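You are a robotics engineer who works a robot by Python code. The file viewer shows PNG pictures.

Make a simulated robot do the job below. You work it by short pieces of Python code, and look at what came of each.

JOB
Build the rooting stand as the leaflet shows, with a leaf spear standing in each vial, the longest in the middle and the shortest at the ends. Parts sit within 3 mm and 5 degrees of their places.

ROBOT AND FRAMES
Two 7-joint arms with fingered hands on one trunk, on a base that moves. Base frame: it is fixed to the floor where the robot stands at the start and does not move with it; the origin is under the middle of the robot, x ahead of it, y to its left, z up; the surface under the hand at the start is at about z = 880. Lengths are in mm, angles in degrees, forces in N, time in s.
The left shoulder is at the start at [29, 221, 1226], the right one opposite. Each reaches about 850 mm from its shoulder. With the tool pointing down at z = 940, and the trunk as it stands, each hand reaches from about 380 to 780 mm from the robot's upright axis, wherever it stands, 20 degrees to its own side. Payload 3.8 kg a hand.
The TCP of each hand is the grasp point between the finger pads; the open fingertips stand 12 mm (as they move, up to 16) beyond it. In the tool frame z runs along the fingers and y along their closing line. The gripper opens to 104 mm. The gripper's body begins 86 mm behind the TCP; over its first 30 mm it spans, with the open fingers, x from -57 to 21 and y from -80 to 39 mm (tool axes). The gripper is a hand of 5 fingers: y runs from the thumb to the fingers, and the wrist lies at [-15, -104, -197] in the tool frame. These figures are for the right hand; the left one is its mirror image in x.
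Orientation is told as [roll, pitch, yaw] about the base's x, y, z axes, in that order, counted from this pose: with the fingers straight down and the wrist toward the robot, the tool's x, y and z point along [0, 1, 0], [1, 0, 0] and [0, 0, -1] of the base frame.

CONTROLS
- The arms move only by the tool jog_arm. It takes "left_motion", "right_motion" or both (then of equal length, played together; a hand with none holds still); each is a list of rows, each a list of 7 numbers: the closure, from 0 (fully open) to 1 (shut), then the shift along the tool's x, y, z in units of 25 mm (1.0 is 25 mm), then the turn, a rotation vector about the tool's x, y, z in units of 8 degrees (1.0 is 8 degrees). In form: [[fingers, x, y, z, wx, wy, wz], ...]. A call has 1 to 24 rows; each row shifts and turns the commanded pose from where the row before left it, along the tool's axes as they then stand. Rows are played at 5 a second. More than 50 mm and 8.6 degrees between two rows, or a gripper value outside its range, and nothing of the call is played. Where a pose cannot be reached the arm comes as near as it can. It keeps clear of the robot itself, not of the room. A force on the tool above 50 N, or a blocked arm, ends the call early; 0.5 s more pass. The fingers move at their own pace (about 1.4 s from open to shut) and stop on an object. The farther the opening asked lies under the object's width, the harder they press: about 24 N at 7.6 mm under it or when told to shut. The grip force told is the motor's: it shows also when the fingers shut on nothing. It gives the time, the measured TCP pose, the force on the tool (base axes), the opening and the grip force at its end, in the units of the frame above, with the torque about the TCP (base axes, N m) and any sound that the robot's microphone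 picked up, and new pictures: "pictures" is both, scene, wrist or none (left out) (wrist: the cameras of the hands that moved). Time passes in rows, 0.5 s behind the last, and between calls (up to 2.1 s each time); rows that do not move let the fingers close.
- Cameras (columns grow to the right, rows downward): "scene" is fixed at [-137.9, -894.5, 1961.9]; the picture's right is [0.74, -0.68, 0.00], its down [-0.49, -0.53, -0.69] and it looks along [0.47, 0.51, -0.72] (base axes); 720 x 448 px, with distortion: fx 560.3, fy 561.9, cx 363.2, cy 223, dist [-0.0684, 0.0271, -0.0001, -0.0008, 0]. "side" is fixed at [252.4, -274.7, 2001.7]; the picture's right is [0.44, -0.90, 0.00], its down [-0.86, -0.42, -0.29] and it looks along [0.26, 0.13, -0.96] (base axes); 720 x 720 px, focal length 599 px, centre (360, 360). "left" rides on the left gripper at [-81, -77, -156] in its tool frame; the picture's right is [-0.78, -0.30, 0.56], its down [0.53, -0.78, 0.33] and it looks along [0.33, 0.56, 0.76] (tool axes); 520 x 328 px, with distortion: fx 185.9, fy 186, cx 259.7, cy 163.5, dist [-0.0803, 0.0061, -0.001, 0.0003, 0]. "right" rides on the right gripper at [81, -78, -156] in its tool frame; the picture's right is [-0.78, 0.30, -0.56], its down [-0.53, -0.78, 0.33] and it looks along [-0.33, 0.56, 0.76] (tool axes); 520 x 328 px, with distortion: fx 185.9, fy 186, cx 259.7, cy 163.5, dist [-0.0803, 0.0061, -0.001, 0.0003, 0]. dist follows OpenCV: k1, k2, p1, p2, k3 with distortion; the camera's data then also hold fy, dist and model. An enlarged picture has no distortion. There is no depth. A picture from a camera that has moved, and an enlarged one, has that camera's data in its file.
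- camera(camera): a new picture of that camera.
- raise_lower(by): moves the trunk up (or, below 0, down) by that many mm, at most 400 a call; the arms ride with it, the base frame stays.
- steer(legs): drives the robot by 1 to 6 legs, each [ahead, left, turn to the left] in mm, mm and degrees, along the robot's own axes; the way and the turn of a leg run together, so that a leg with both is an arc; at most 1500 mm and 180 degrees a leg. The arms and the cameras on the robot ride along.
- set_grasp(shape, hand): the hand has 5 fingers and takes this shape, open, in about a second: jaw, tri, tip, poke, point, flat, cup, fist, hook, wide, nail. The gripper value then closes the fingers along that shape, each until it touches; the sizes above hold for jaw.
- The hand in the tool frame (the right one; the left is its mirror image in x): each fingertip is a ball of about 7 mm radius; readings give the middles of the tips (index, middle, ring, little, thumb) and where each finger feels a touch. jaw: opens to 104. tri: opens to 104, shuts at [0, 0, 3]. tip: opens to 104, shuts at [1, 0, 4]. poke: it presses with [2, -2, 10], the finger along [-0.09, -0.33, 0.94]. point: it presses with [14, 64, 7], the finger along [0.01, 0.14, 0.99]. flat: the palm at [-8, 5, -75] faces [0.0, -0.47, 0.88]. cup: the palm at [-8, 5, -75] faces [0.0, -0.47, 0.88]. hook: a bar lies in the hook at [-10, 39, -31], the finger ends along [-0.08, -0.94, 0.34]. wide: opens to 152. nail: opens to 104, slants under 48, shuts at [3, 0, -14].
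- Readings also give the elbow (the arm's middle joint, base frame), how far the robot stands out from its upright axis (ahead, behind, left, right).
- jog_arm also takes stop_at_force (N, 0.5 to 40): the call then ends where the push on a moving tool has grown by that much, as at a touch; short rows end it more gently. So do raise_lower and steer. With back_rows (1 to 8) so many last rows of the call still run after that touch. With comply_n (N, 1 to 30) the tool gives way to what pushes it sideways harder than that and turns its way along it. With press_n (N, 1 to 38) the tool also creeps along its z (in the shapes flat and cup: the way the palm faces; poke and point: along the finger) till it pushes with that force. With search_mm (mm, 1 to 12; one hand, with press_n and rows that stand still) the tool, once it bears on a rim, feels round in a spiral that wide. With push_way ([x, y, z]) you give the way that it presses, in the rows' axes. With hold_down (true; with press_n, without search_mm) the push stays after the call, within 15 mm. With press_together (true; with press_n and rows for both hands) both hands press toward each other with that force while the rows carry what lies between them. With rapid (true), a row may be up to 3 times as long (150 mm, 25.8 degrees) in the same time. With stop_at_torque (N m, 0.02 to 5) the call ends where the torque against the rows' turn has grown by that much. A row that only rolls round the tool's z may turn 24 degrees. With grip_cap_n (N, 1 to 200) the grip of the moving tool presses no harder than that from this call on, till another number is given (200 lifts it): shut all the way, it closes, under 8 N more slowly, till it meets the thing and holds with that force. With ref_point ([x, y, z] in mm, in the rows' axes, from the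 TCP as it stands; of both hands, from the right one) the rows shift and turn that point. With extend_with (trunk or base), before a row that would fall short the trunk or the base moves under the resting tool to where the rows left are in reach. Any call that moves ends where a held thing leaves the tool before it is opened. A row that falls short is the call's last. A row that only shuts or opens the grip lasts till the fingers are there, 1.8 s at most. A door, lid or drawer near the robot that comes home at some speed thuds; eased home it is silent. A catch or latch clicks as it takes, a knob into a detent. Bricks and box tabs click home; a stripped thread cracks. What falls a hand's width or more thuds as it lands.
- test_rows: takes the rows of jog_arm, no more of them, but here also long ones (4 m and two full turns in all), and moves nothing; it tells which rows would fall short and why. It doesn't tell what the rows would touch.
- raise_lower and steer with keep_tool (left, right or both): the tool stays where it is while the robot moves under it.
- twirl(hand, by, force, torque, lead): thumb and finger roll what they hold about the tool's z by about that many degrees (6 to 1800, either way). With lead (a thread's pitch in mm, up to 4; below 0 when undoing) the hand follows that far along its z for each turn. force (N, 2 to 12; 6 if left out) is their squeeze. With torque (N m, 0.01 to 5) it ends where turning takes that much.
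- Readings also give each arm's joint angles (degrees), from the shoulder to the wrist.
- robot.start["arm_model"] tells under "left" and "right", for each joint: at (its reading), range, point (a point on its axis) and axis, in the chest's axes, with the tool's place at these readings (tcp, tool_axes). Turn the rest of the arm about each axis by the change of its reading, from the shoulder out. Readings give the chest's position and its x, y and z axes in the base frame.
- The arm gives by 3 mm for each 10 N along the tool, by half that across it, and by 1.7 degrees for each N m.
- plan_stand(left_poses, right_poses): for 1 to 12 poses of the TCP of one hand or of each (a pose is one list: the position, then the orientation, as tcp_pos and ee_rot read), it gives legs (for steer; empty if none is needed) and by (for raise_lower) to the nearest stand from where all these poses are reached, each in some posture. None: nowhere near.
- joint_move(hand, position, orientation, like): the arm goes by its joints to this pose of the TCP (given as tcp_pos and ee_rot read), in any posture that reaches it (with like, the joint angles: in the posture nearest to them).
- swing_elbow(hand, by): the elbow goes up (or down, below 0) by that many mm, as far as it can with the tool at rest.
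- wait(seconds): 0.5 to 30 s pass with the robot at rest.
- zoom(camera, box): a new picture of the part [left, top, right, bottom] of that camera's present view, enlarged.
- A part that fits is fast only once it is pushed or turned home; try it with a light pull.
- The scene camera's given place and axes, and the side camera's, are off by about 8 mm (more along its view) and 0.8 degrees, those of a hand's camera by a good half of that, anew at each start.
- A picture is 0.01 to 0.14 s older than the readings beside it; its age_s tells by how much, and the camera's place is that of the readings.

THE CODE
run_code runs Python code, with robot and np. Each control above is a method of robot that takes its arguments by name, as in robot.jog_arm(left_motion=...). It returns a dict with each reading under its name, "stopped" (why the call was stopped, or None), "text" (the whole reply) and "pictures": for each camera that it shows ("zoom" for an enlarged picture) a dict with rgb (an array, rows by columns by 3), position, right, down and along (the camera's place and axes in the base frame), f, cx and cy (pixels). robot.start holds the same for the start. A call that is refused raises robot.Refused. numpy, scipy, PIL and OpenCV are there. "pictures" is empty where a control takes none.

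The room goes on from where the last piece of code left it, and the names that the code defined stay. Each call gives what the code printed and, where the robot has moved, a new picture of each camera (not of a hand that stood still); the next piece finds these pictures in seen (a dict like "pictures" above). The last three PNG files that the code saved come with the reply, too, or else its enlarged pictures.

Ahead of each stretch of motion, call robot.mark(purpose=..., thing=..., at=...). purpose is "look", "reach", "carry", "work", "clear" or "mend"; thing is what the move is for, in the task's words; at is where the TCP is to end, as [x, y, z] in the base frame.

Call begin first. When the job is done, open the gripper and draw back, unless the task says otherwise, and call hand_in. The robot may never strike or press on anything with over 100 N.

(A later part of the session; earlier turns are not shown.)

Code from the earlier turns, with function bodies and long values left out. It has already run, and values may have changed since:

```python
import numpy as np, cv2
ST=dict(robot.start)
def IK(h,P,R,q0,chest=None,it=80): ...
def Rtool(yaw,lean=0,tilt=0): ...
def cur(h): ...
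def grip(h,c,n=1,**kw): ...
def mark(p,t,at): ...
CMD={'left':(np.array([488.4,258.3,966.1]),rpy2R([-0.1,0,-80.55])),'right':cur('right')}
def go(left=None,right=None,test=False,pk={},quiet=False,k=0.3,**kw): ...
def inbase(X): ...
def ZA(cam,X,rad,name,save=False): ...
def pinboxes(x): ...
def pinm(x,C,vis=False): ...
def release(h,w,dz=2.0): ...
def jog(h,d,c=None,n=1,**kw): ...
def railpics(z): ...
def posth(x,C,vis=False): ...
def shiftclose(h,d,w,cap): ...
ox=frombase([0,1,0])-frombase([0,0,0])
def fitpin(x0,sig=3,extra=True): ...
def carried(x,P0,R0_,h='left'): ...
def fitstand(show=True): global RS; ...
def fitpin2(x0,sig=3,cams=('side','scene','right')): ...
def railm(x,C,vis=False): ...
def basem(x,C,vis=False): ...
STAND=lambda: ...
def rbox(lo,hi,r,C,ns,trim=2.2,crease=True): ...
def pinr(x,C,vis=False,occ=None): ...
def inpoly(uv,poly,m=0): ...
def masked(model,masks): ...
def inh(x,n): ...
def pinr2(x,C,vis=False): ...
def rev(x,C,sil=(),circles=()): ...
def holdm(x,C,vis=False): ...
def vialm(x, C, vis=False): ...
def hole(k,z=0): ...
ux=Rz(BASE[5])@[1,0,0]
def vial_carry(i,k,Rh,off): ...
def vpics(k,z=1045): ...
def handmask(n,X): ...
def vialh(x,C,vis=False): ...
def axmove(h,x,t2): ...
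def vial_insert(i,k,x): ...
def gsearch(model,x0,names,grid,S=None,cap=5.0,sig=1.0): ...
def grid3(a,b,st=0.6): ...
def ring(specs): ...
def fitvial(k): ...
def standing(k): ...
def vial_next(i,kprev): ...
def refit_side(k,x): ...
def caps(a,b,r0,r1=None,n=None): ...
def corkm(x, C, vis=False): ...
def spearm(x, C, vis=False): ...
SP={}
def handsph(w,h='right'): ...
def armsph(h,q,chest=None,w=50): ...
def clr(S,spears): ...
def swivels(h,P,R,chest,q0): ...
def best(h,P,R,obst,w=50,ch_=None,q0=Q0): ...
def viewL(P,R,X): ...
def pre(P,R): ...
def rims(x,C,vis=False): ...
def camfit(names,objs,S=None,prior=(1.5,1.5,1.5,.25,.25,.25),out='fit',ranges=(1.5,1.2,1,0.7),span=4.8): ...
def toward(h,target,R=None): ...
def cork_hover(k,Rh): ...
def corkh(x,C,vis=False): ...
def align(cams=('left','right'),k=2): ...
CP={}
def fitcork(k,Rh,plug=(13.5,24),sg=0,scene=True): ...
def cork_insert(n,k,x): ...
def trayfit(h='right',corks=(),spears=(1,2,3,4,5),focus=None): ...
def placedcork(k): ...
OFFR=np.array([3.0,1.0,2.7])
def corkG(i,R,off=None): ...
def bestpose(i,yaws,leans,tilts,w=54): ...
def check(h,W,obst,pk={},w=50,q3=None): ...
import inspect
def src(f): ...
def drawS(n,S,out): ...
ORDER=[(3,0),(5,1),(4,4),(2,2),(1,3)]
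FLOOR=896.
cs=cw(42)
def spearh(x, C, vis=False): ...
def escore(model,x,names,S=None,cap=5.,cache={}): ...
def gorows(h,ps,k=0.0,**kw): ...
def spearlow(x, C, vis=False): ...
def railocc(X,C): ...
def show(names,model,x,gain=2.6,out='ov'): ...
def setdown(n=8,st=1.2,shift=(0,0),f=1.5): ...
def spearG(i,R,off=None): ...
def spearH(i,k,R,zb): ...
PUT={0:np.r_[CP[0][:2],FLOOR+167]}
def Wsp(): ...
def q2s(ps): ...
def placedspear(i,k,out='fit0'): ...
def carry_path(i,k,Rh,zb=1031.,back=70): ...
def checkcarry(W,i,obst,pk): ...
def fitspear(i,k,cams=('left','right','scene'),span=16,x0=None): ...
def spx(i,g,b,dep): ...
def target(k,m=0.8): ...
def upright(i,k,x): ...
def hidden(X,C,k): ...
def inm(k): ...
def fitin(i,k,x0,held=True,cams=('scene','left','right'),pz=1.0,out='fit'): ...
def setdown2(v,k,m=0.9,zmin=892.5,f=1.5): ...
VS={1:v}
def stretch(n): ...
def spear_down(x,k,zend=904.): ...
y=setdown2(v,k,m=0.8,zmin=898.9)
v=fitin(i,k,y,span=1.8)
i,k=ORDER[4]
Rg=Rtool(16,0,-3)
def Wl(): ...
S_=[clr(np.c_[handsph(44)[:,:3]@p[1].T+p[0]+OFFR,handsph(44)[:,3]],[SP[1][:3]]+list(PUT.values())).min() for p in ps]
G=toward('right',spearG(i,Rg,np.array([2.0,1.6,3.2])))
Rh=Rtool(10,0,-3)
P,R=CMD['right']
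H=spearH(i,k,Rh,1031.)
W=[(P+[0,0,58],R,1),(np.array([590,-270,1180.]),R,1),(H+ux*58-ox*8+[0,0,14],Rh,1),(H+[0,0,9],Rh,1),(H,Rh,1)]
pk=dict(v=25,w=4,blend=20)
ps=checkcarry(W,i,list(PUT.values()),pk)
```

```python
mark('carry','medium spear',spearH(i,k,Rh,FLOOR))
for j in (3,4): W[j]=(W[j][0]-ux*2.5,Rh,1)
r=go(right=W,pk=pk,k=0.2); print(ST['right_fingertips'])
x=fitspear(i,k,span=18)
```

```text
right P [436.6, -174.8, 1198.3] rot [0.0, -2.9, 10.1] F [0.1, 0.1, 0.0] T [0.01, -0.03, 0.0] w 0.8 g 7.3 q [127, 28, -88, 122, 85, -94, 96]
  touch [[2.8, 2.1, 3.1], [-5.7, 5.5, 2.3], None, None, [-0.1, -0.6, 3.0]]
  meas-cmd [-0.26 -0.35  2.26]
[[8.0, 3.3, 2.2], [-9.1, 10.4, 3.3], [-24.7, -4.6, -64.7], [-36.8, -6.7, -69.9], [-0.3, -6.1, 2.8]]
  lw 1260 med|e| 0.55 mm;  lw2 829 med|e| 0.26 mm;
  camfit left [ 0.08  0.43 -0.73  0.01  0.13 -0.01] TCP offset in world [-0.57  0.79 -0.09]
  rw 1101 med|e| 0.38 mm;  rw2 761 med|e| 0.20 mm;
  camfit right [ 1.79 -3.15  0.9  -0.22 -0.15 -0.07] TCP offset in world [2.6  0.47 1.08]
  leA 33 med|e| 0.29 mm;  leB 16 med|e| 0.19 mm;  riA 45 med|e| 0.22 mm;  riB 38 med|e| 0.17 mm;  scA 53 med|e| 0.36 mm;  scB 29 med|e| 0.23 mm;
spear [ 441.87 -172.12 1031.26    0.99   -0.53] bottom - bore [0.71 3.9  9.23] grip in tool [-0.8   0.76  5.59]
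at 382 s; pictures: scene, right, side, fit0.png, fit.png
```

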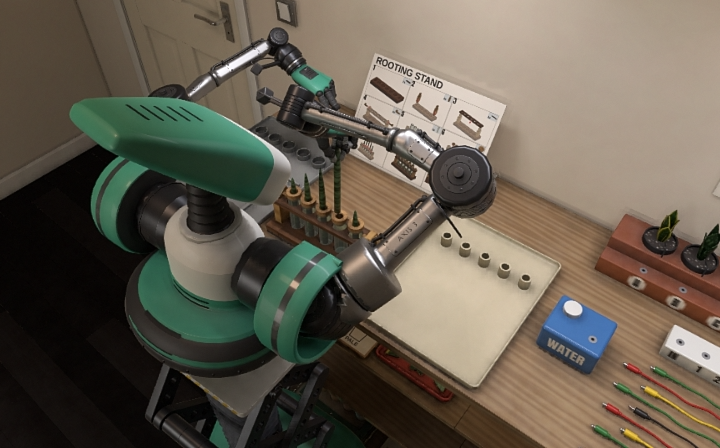

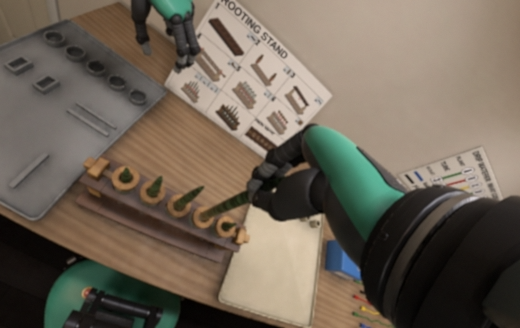

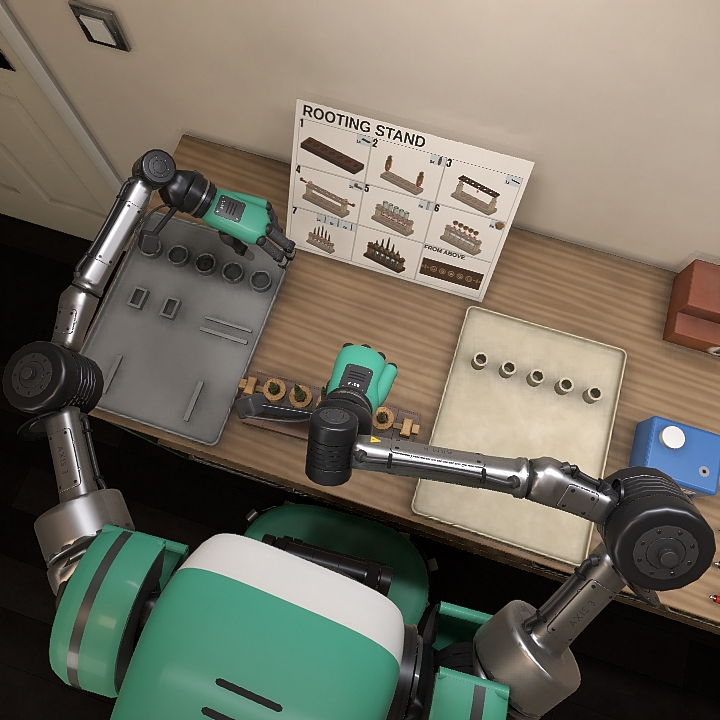

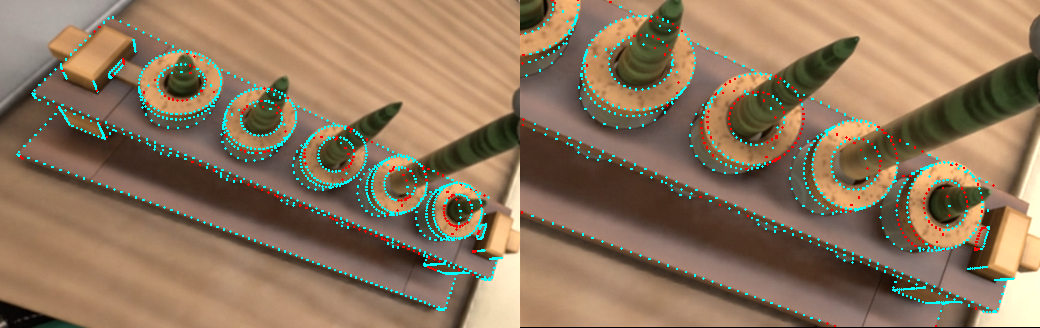

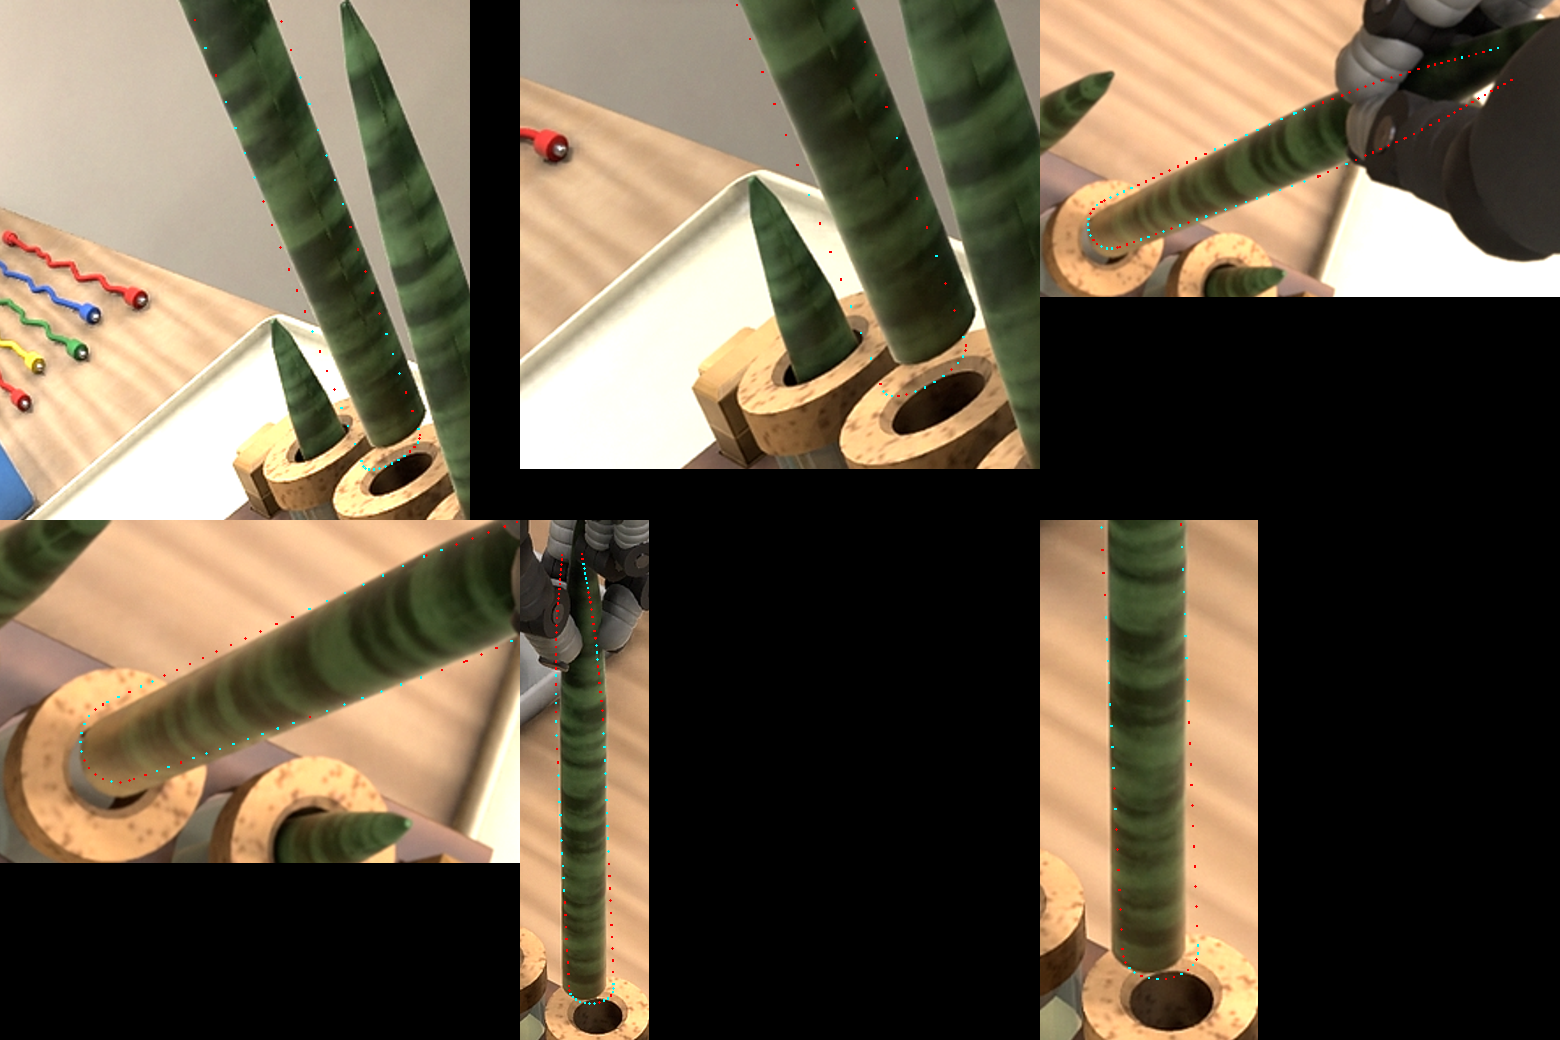

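```python
exec(inspect.getsource(fitspear).replace("x0=None):","x0=None,gt=(-0.5,-0.5,3.4)):").replace("R@[-0.5,-0.5,3.4]","R@np.array(gt)"))
x=fitspear(i,k,span=12,gt=(-1.3,3.2,1.2))
```

```text
lw 1262 med|e| 0.55 mm;  lw2 833 med|e| 0.25 mm;
  camfit left [-0.13  0.45 -0.77  0.    0.15 -0.01] TCP offset in world [-0.46  0.85  0.  ]
  rw 1096 med|e| 0.38 mm;  rw2 777 med|e| 0.21 mm;
  camfit right [ 1.93 -3.12  1.03 -0.22 -0.19 -0.07] TCP offset in world [2.68 0.41 0.98]
  leA 56 med|e| 0.23 mm;  leB 36 med|e| 0.18 mm;  riA 75 med|e| 0.17 mm;  riB 67 med|e| 0.04 mm;  scA 90 med|e| 0.23 mm;  scB 56 med|e| 0.26 mm;
spear [ 438.43 -172.78 1035.6     0.87    1.81] bottom - bore [-2.73  3.25 13.57] grip in tool [-1.58  4.01  1.38]
at 382 s; pictures: fit0.png, fit.png
```

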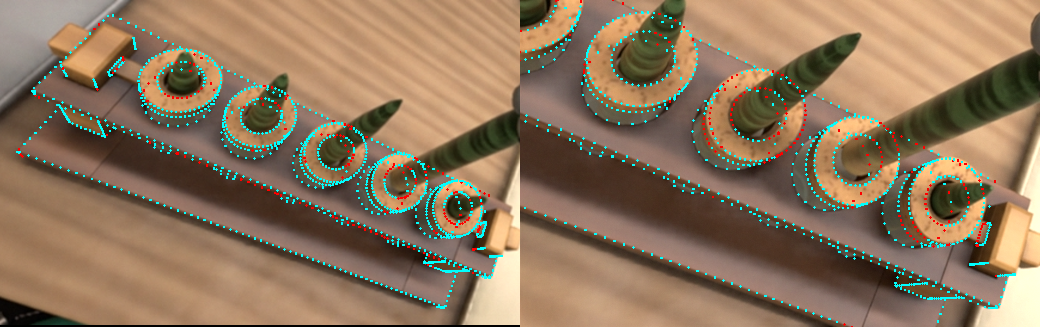

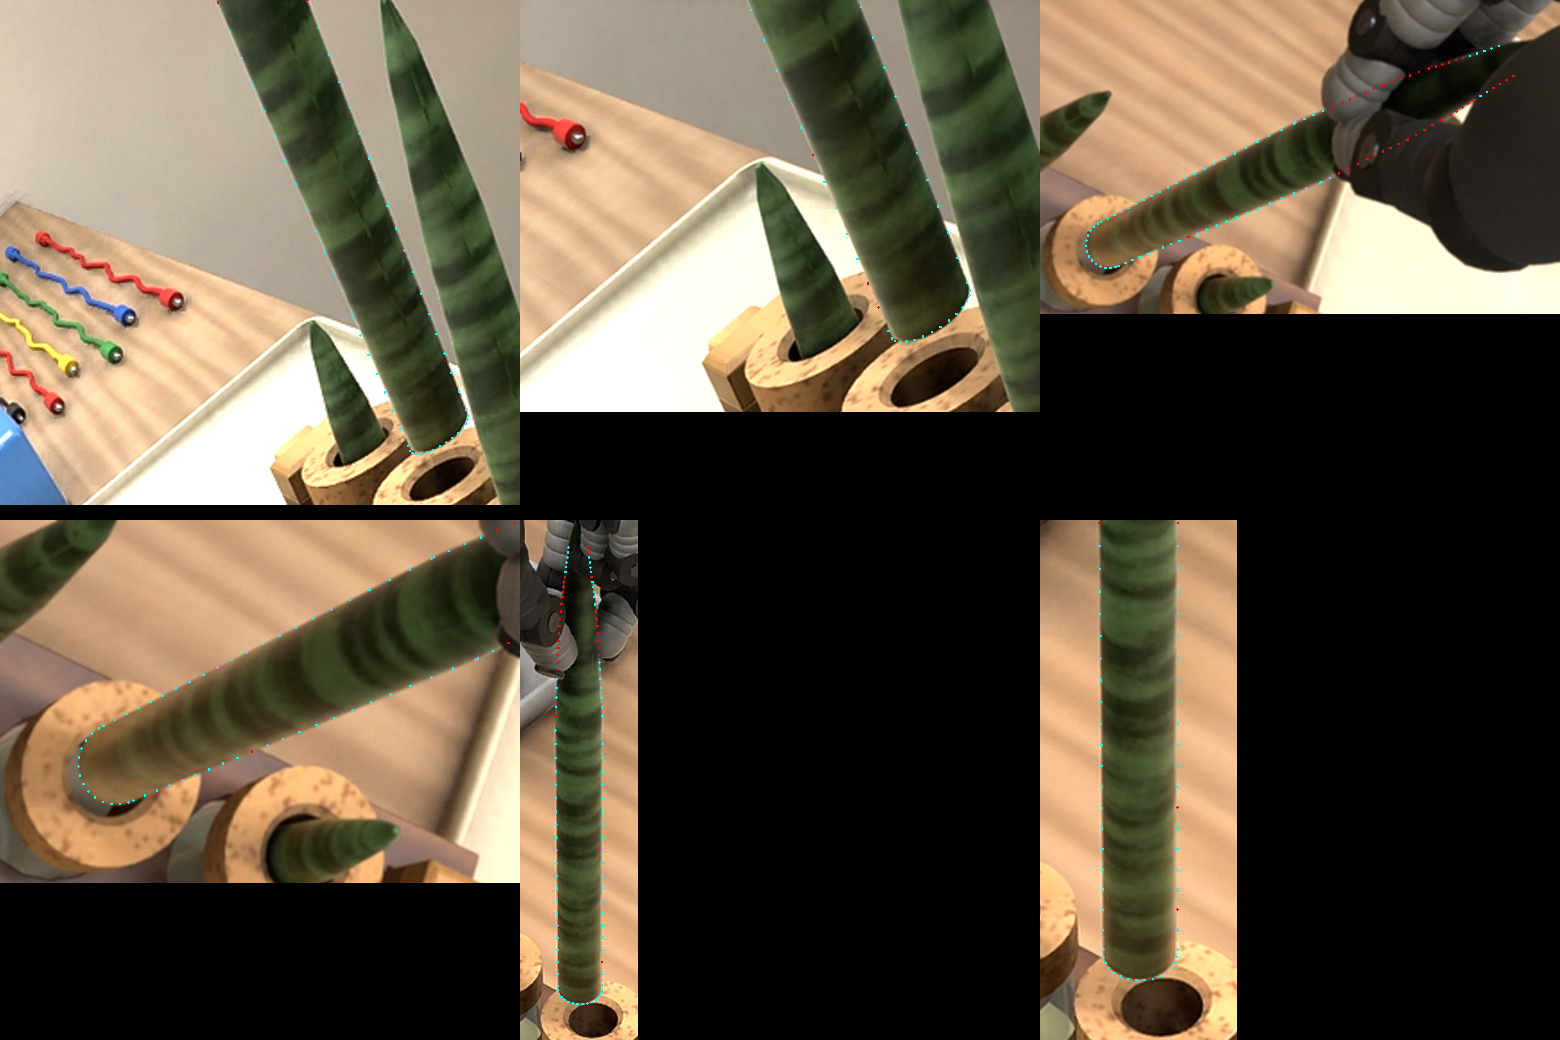

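```python
mark('carry','medium spear',spearH(i,k,Rh,FLOOR))
x=upright(i,k,x)
```

```text
right P [434.9, -175.2, 1186.0] rot [-1.3, -4.4, 10.2] F [0.0, 0.5, -0.8] T [0.02, -0.01, 0.0] w 2.9 g 8.3 q [129, 27, -90, 124, 84, -93, 98]
  touch [[1.7, 2.4, 1.6], [-5.3, 4.6, 2.8], None, None, [0.7, 0.6, 3.0]]
  meas-cmd [ 0.6  -0.23 -1.3 ]
expected [ 441.57 -176.05 1023.41   -0.15    0.1 ]
  lw 1268 med|e| 0.55 mm;  lw2 824 med|e| 0.26 mm;
  camfit left [ 0.01  0.31 -0.73 -0.01  0.13 -0.01] TCP offset in world [-0.55  0.76 -0.02]
  rw 1144 med|e| 0.38 mm;  rw2 758 med|e| 0.20 mm;
  camfit right [ 2.58 -2.68  2.01 -0.13 -0.2  -0.05] TCP offset in world [ 3.44 -0.33  0.59]
  leA 60 med|e| 0.23 mm;  leB 37 med|e| 0.19 mm;  riA 74 med|e| 0.18 mm;  riB 63 med|e| 0.06 mm;  scA 88 med|e| 0.25 mm;  scB 46 med|e| 0.25 mm;
spear [ 440.28 -172.72 1022.19    1.03    0.47] bottom - bore [-0.88  3.3   0.16] grip in tool [-0.65  3.05  2.09]
at 384 s; pictures: scene, right, side, fit0.png, fit.png
```

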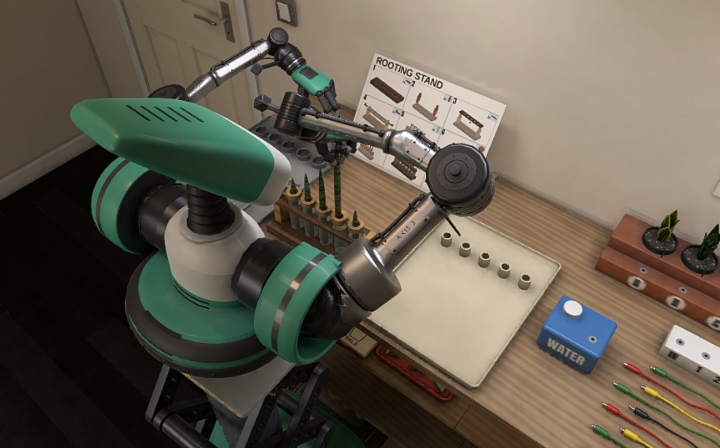

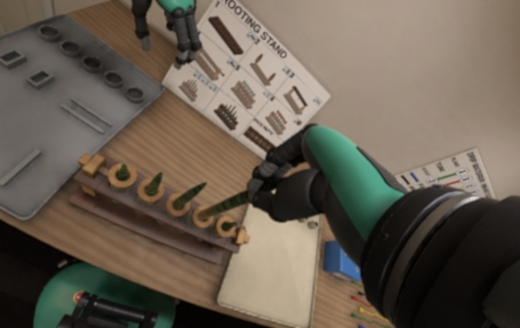

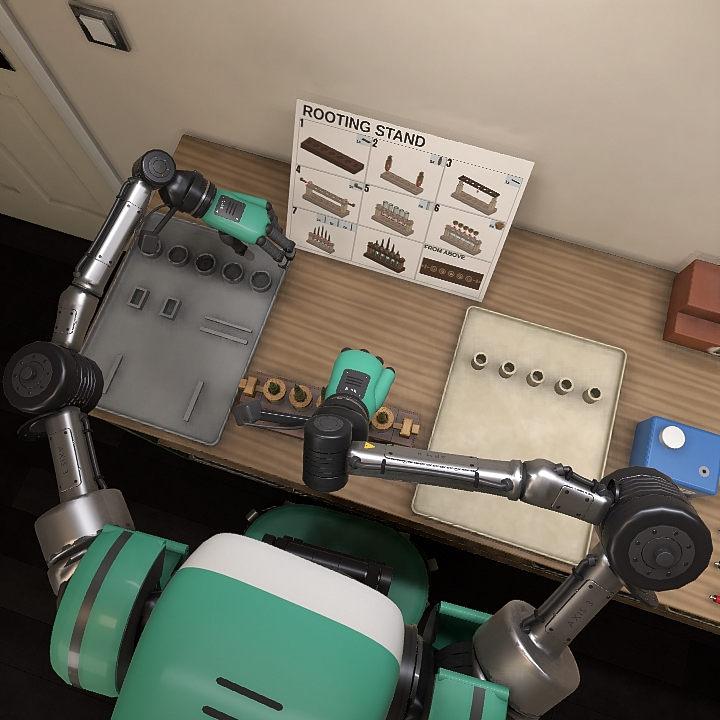

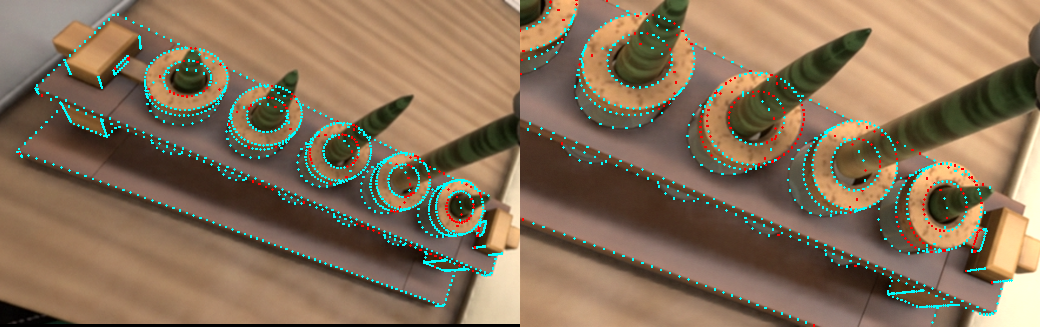

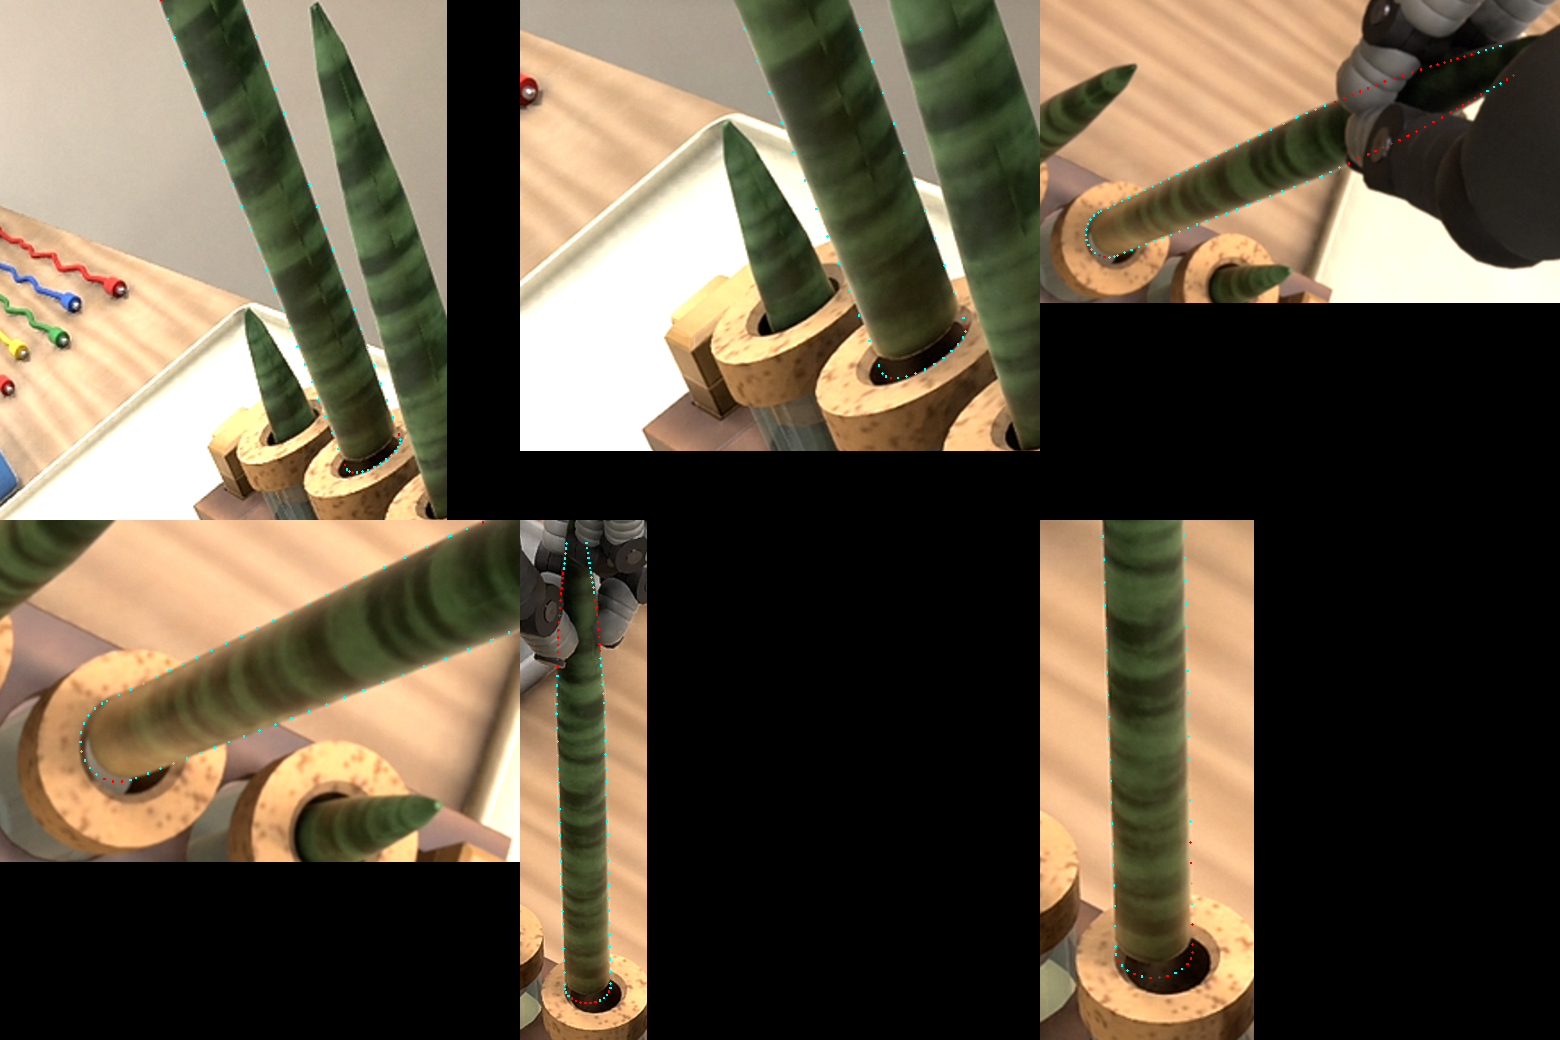

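```python
x0=x.copy(); x0[2]=1026.4
x=fitspear(i,k,x0=x0,gt=(-1.3,3.2,1.2))
def spear_down(x,k,zend=904.):
    z=x[2]; zs=[z-0.7,z-1.6]; z-=1.6
    for st in(2.0,2.5,3,5,8): z-=st; zs.append(z)
    n=int(np.ceil((z-zend-5)/12)); zs+=list(np.linspace(z,zend+5,n+1)[1:])+[zend+1.5,zend]
    ps=[(*axmove('right',x,[*target(k,0.0 if z_>1000 else 0.8),z_]),1.0) for z_ in zs]
    return gorows('right',ps,stop_at_force=3)
if abs(x[2]-1026.4)<1.5 and np.linalg.norm(x[:2]-CP[k][:2])<4.5:
    P0,R0_=cur('right'); mark('carry','medium spear',spearH(i,k,Rh,FLOOR))
    r=spear_down(x,k,903.5); print(ST['right_fingertips'])
    y=x.copy(); y[:5]=carried(np.r_[x[:5],0],P0,R0_,'right')[:5]; print(y[:5]); y[:2]=0.5*(y[:2]+target(k)); y[2]=904.3
    v=fitin(i,k,y,span=2.4)
```

```text
lw 1276 med|e| 0.55 mm;  lw2 822 med|e| 0.25 mm;
  camfit left [-0.17  0.22 -0.75 -0.01  0.15  0.02] TCP offset in world [-0.49  0.7   0.13]
  rw 1133 med|e| 0.38 mm;  rw2 771 med|e| 0.20 mm;
  camfit right [ 2.5  -2.7   1.95 -0.14 -0.18 -0.06] TCP offset in world [ 3.41 -0.31  0.65]
  leA 59 med|e| 0.24 mm;  leB 34 med|e| 0.19 mm;  riA 74 med|e| 0.18 mm;  riB 66 med|e| 0.06 mm;  scA 90 med|e| 0.23 mm;  scB 57 med|e| 0.25 mm;
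spear [ 440.38 -172.69 1026.32    1.11    0.4 ] bottom - bore [-0.78  3.33  4.29] grip in tool [-0.94  3.25 -1.98]
right P [434.3, -174.7, 1064.5] rot [-2.4, -4.4, 10.2] F [-0.8, 0.4, 0.4] T [-0.03, -0.01, -0.03] w 0.4 g 8.2 q [120, 23, -103, 131, 68, -88, 111]
  touch [[1.7, 1.7, 2.1], [-6.2, 6.0, 2.7], None, None, [0.5, -0.3, 2.8]]
  meas-cmd [ 0.64 -0.27  0.06] stopped None
[[7.0, 2.8, 2.4], [-9.6, 8.1, 2.8], [-24.7, -4.6, -64.7], [-36.8, -6.7, -69.9], [-0.1, -6.2, 3.1]]
[ 440.32 -175.21  904.82    0.03    0.2 ]
  lw 1271 med|e| 0.56 mm;  lw2 815 med|e| 0.33 mm;
  camfit left [ 0.48  0.1  -0.69 -0.01  0.08  0.05] TCP offset in world [-0.83  0.58 -0.11]
  rw 878 med|e| 0.33 mm;  rw2 480 med|e| 0.19 mm;
  camfit right [ 2.83 -3.48  1.28 -0.22 -0.18 -0.15] TCP offset in world [ 3.4  -0.06  1.59]
  scU 43 med|e| 0.24 mm;  scL 44 med|e| 0.22 mm;  leU 38 med|e| 0.45 mm;  leL 10 med|e| 0.23 mm;  riU 24 med|e| 0.32 mm;  riL 16 med|e| 0.12 mm;
spear in 3 tilt [ 0.02 -0.08] bottom [-0.03 -1.32] z 903.7933430679029 at cork [-0.19 -1.33] (cork [ 0.38 -0.7 ] ) tip [-0.33 -1.33] tip z 1110.3931221394314
at 390 s; pictures: scene, right, side, fit0.png, fit.png
```

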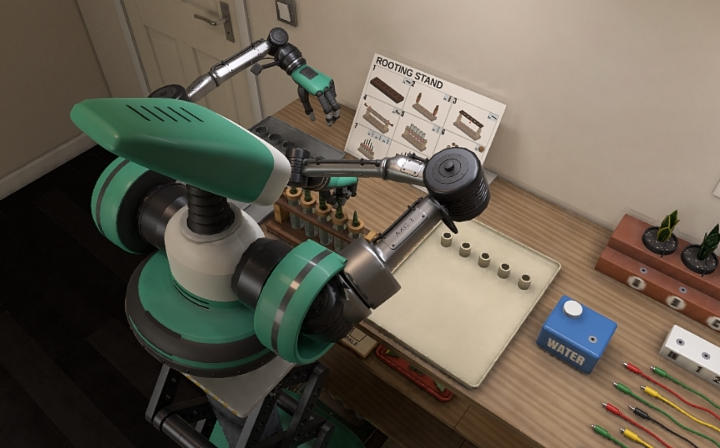

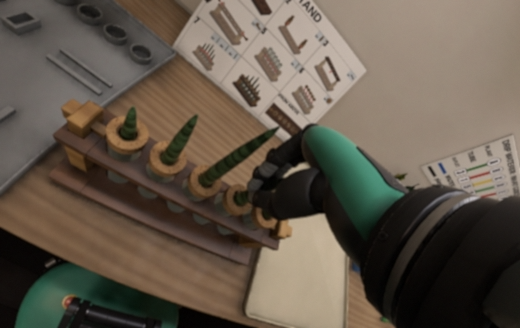

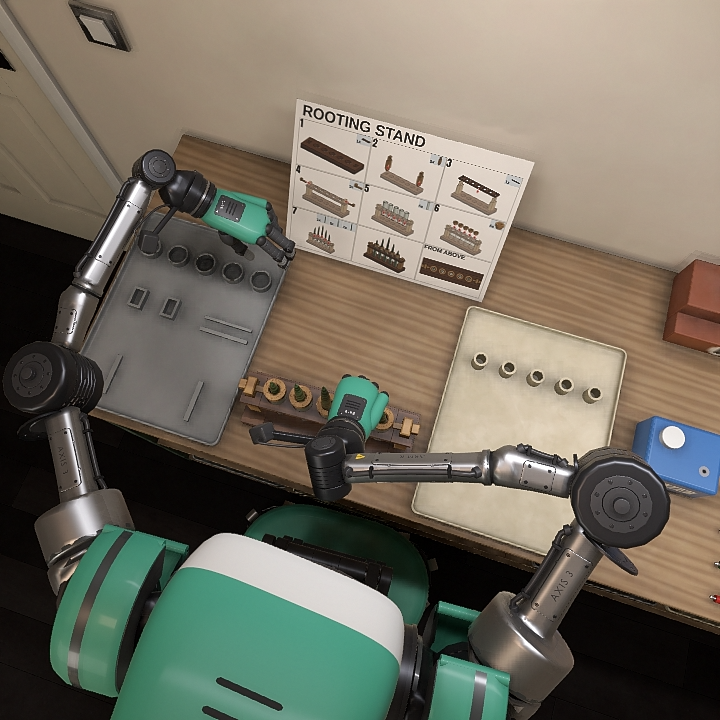

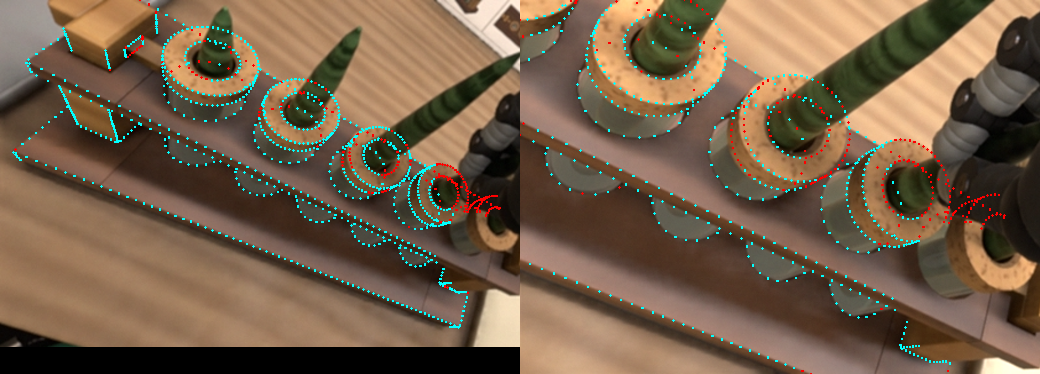

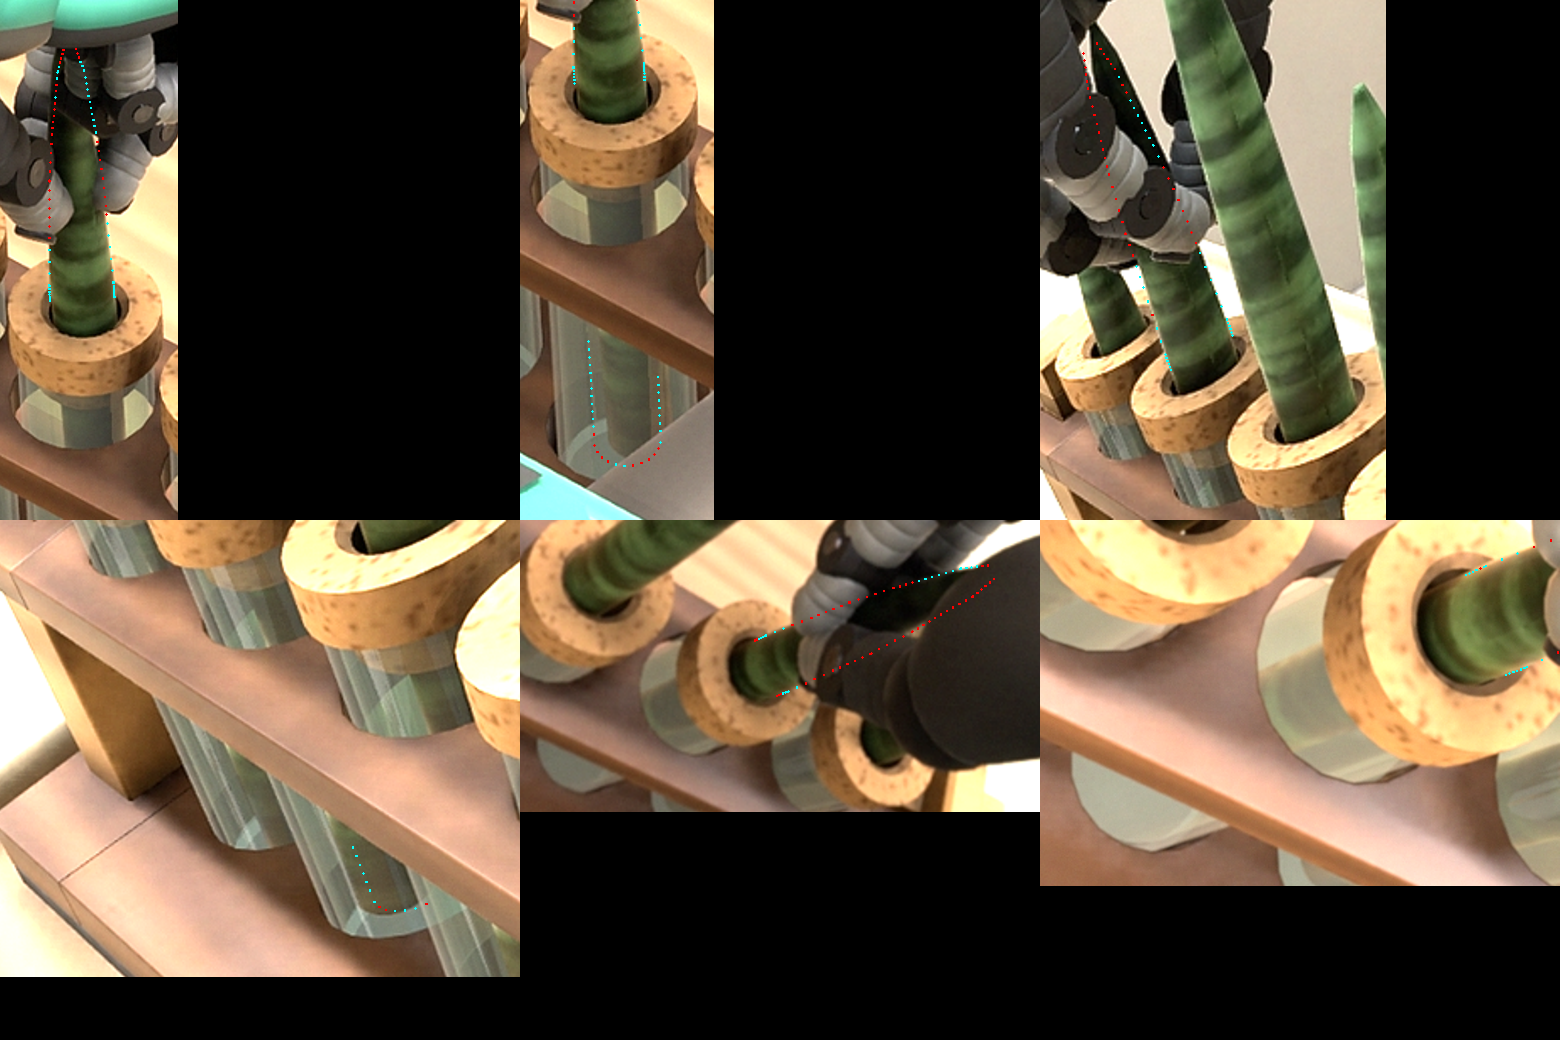

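```python
y=v.copy(); y[:5]=[hole(k)[0]+3.2,hole(k)[1]-0.8,904.5,0,-1.4]
v=fitin(i,k,y,span=1.2)
```

```text
lw 1264 med|e| 0.54 mm;  lw2 826 med|e| 0.30 mm;
  camfit left [ 0.52  0.09 -0.71 -0.02  0.07  0.04] TCP offset in world [-0.85  0.6  -0.1 ]
  rw 887 med|e| 0.35 mm;  rw2 478 med|e| 0.19 mm;
  camfit right [ 2.87 -3.57  1.32 -0.24 -0.18 -0.15] TCP offset in world [ 3.43 -0.09  1.6 ]
  scU 43 med|e| 0.19 mm;  scL 34 med|e| 0.17 mm;  leU 46 med|e| 0.14 mm;  leL 15 med|e| 0.06 mm;  riU 28 med|e| 0.23 mm;  riL 17 med|e| 0.20 mm;
spear in 3 tilt [-0.01 -1.43] bottom [ 2.88 -2.03] z 904.8505769626662 at cork [ 0.16 -1.44] (cork [ 0.38 -0.7 ] ) tip [-2.17 -0.94] tip z 1111.3859786949185
at 390 s; pictures: fit0.png, fit.png
```

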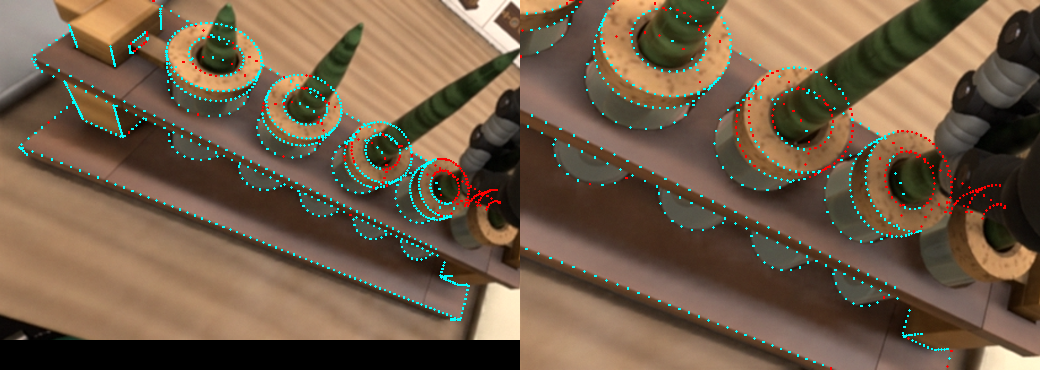

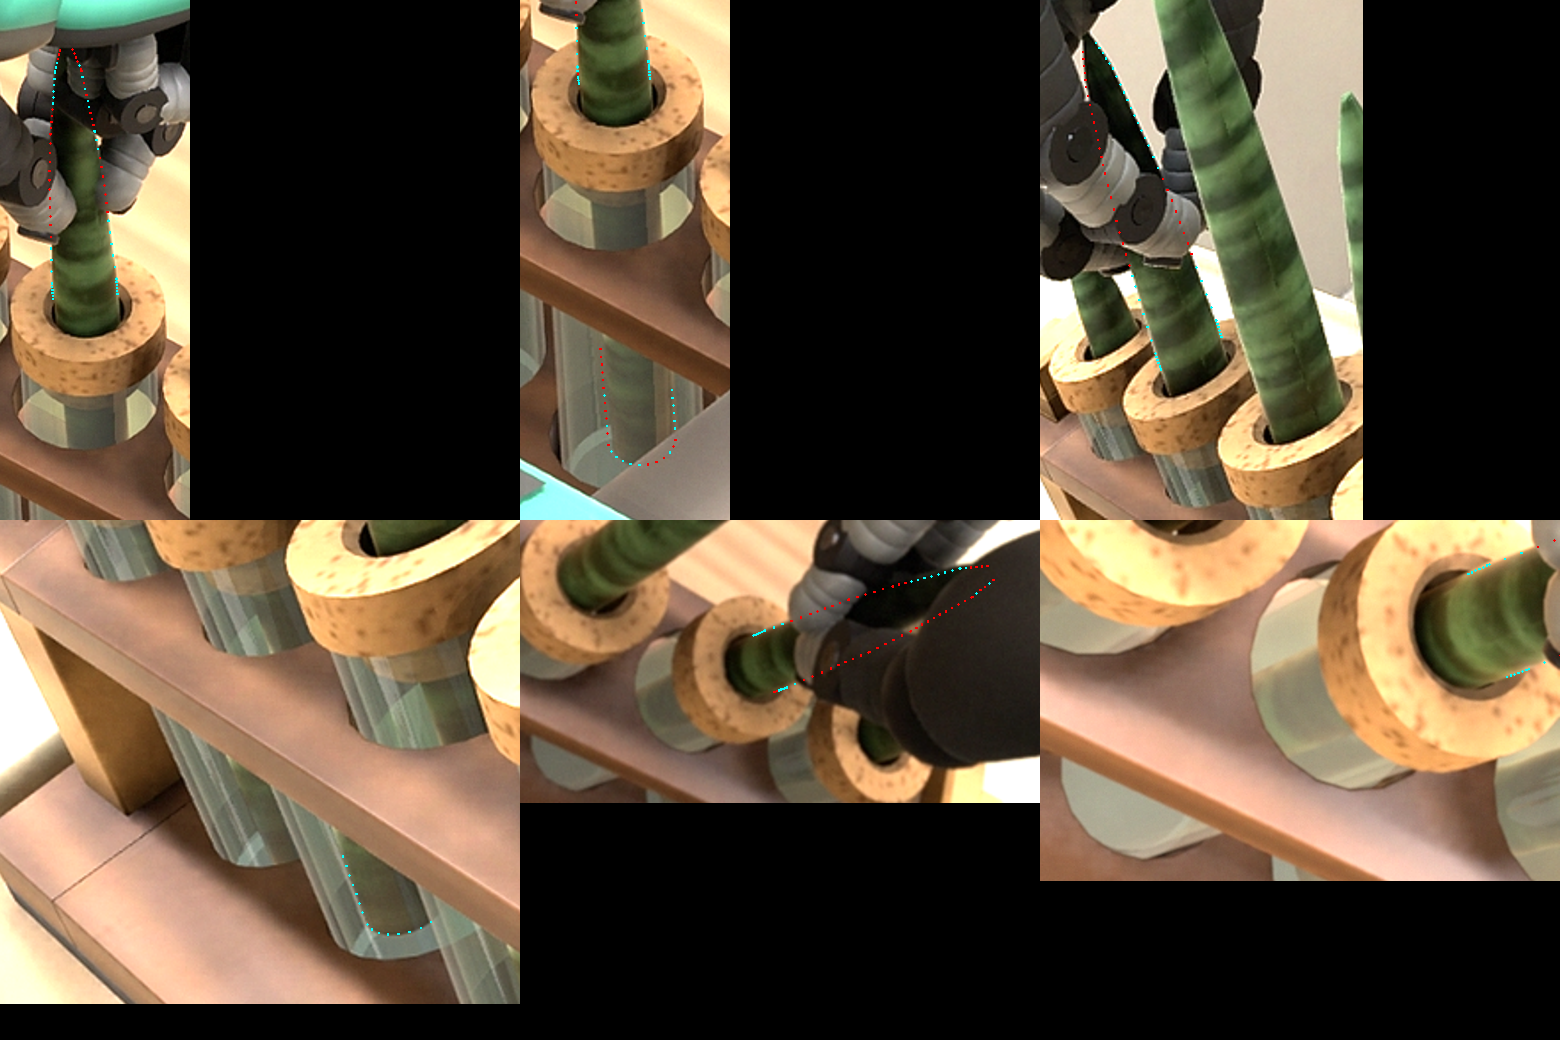

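```python
y=setdown2(v,k,m=0.8,zmin=899.8); y[2]=899.5; y[:2]=0.5*(y[:2]+target(k))
v=fitin(i,k,y,span=1.8)
```

```text
right P [433.3, -173.4, 1059.5] rot [-2.2, -3.2, 10.2] F [0.0, -0.3, 0.4] T [-0.02, 0.01, 0.04] w 0.4 g 8.3 q [119, 23, -104, 130, 68, -87, 110]
  touch [[1.7, 2.9, 2.4], [-5.2, 6.6, 2.8], None, None, [-0.3, -0.2, 2.6]]
  meas-cmd [-1.32 -0.47  0.25] stopped None
expected [ 439.49 -175.56  899.68   -0.02   -0.22]
  lw 1272 med|e| 0.54 mm;  lw2 830 med|e| 0.33 mm;
  camfit left [ 1.07 -0.17 -1.05 -0.01 -0.03  0.12] TCP offset in world [-1.26  0.6   0.13]
  rw 845 med|e| 0.35 mm;  rw2 443 med|e| 0.18 mm;
  camfit right [ 2.5  -2.68 -0.51 -0.26 -0.13 -0.11] TCP offset in world [ 1.57 -0.1   2.37]
  scU 24 med|e| 0.17 mm;  scL 32 med|e| 0.35 mm;  leU 14 med|e| 0.49 mm;  leL 9 med|e| 0.11 mm;  riU 12 med|e| 0.49 mm;  riL 3 med|e| 0.19 mm;
spear in 3 tilt [ 0.23 -0.24] bottom [0.29 1.2 ] z 900.3527848494763 at cork [-0.27  0.85] (cork [ 0.38 -0.7 ] ) tip [-0.71  0.58] tip z 1106.9494297697634
at 391 s; pictures: scene, right, side, fit0.png, fit.png
```

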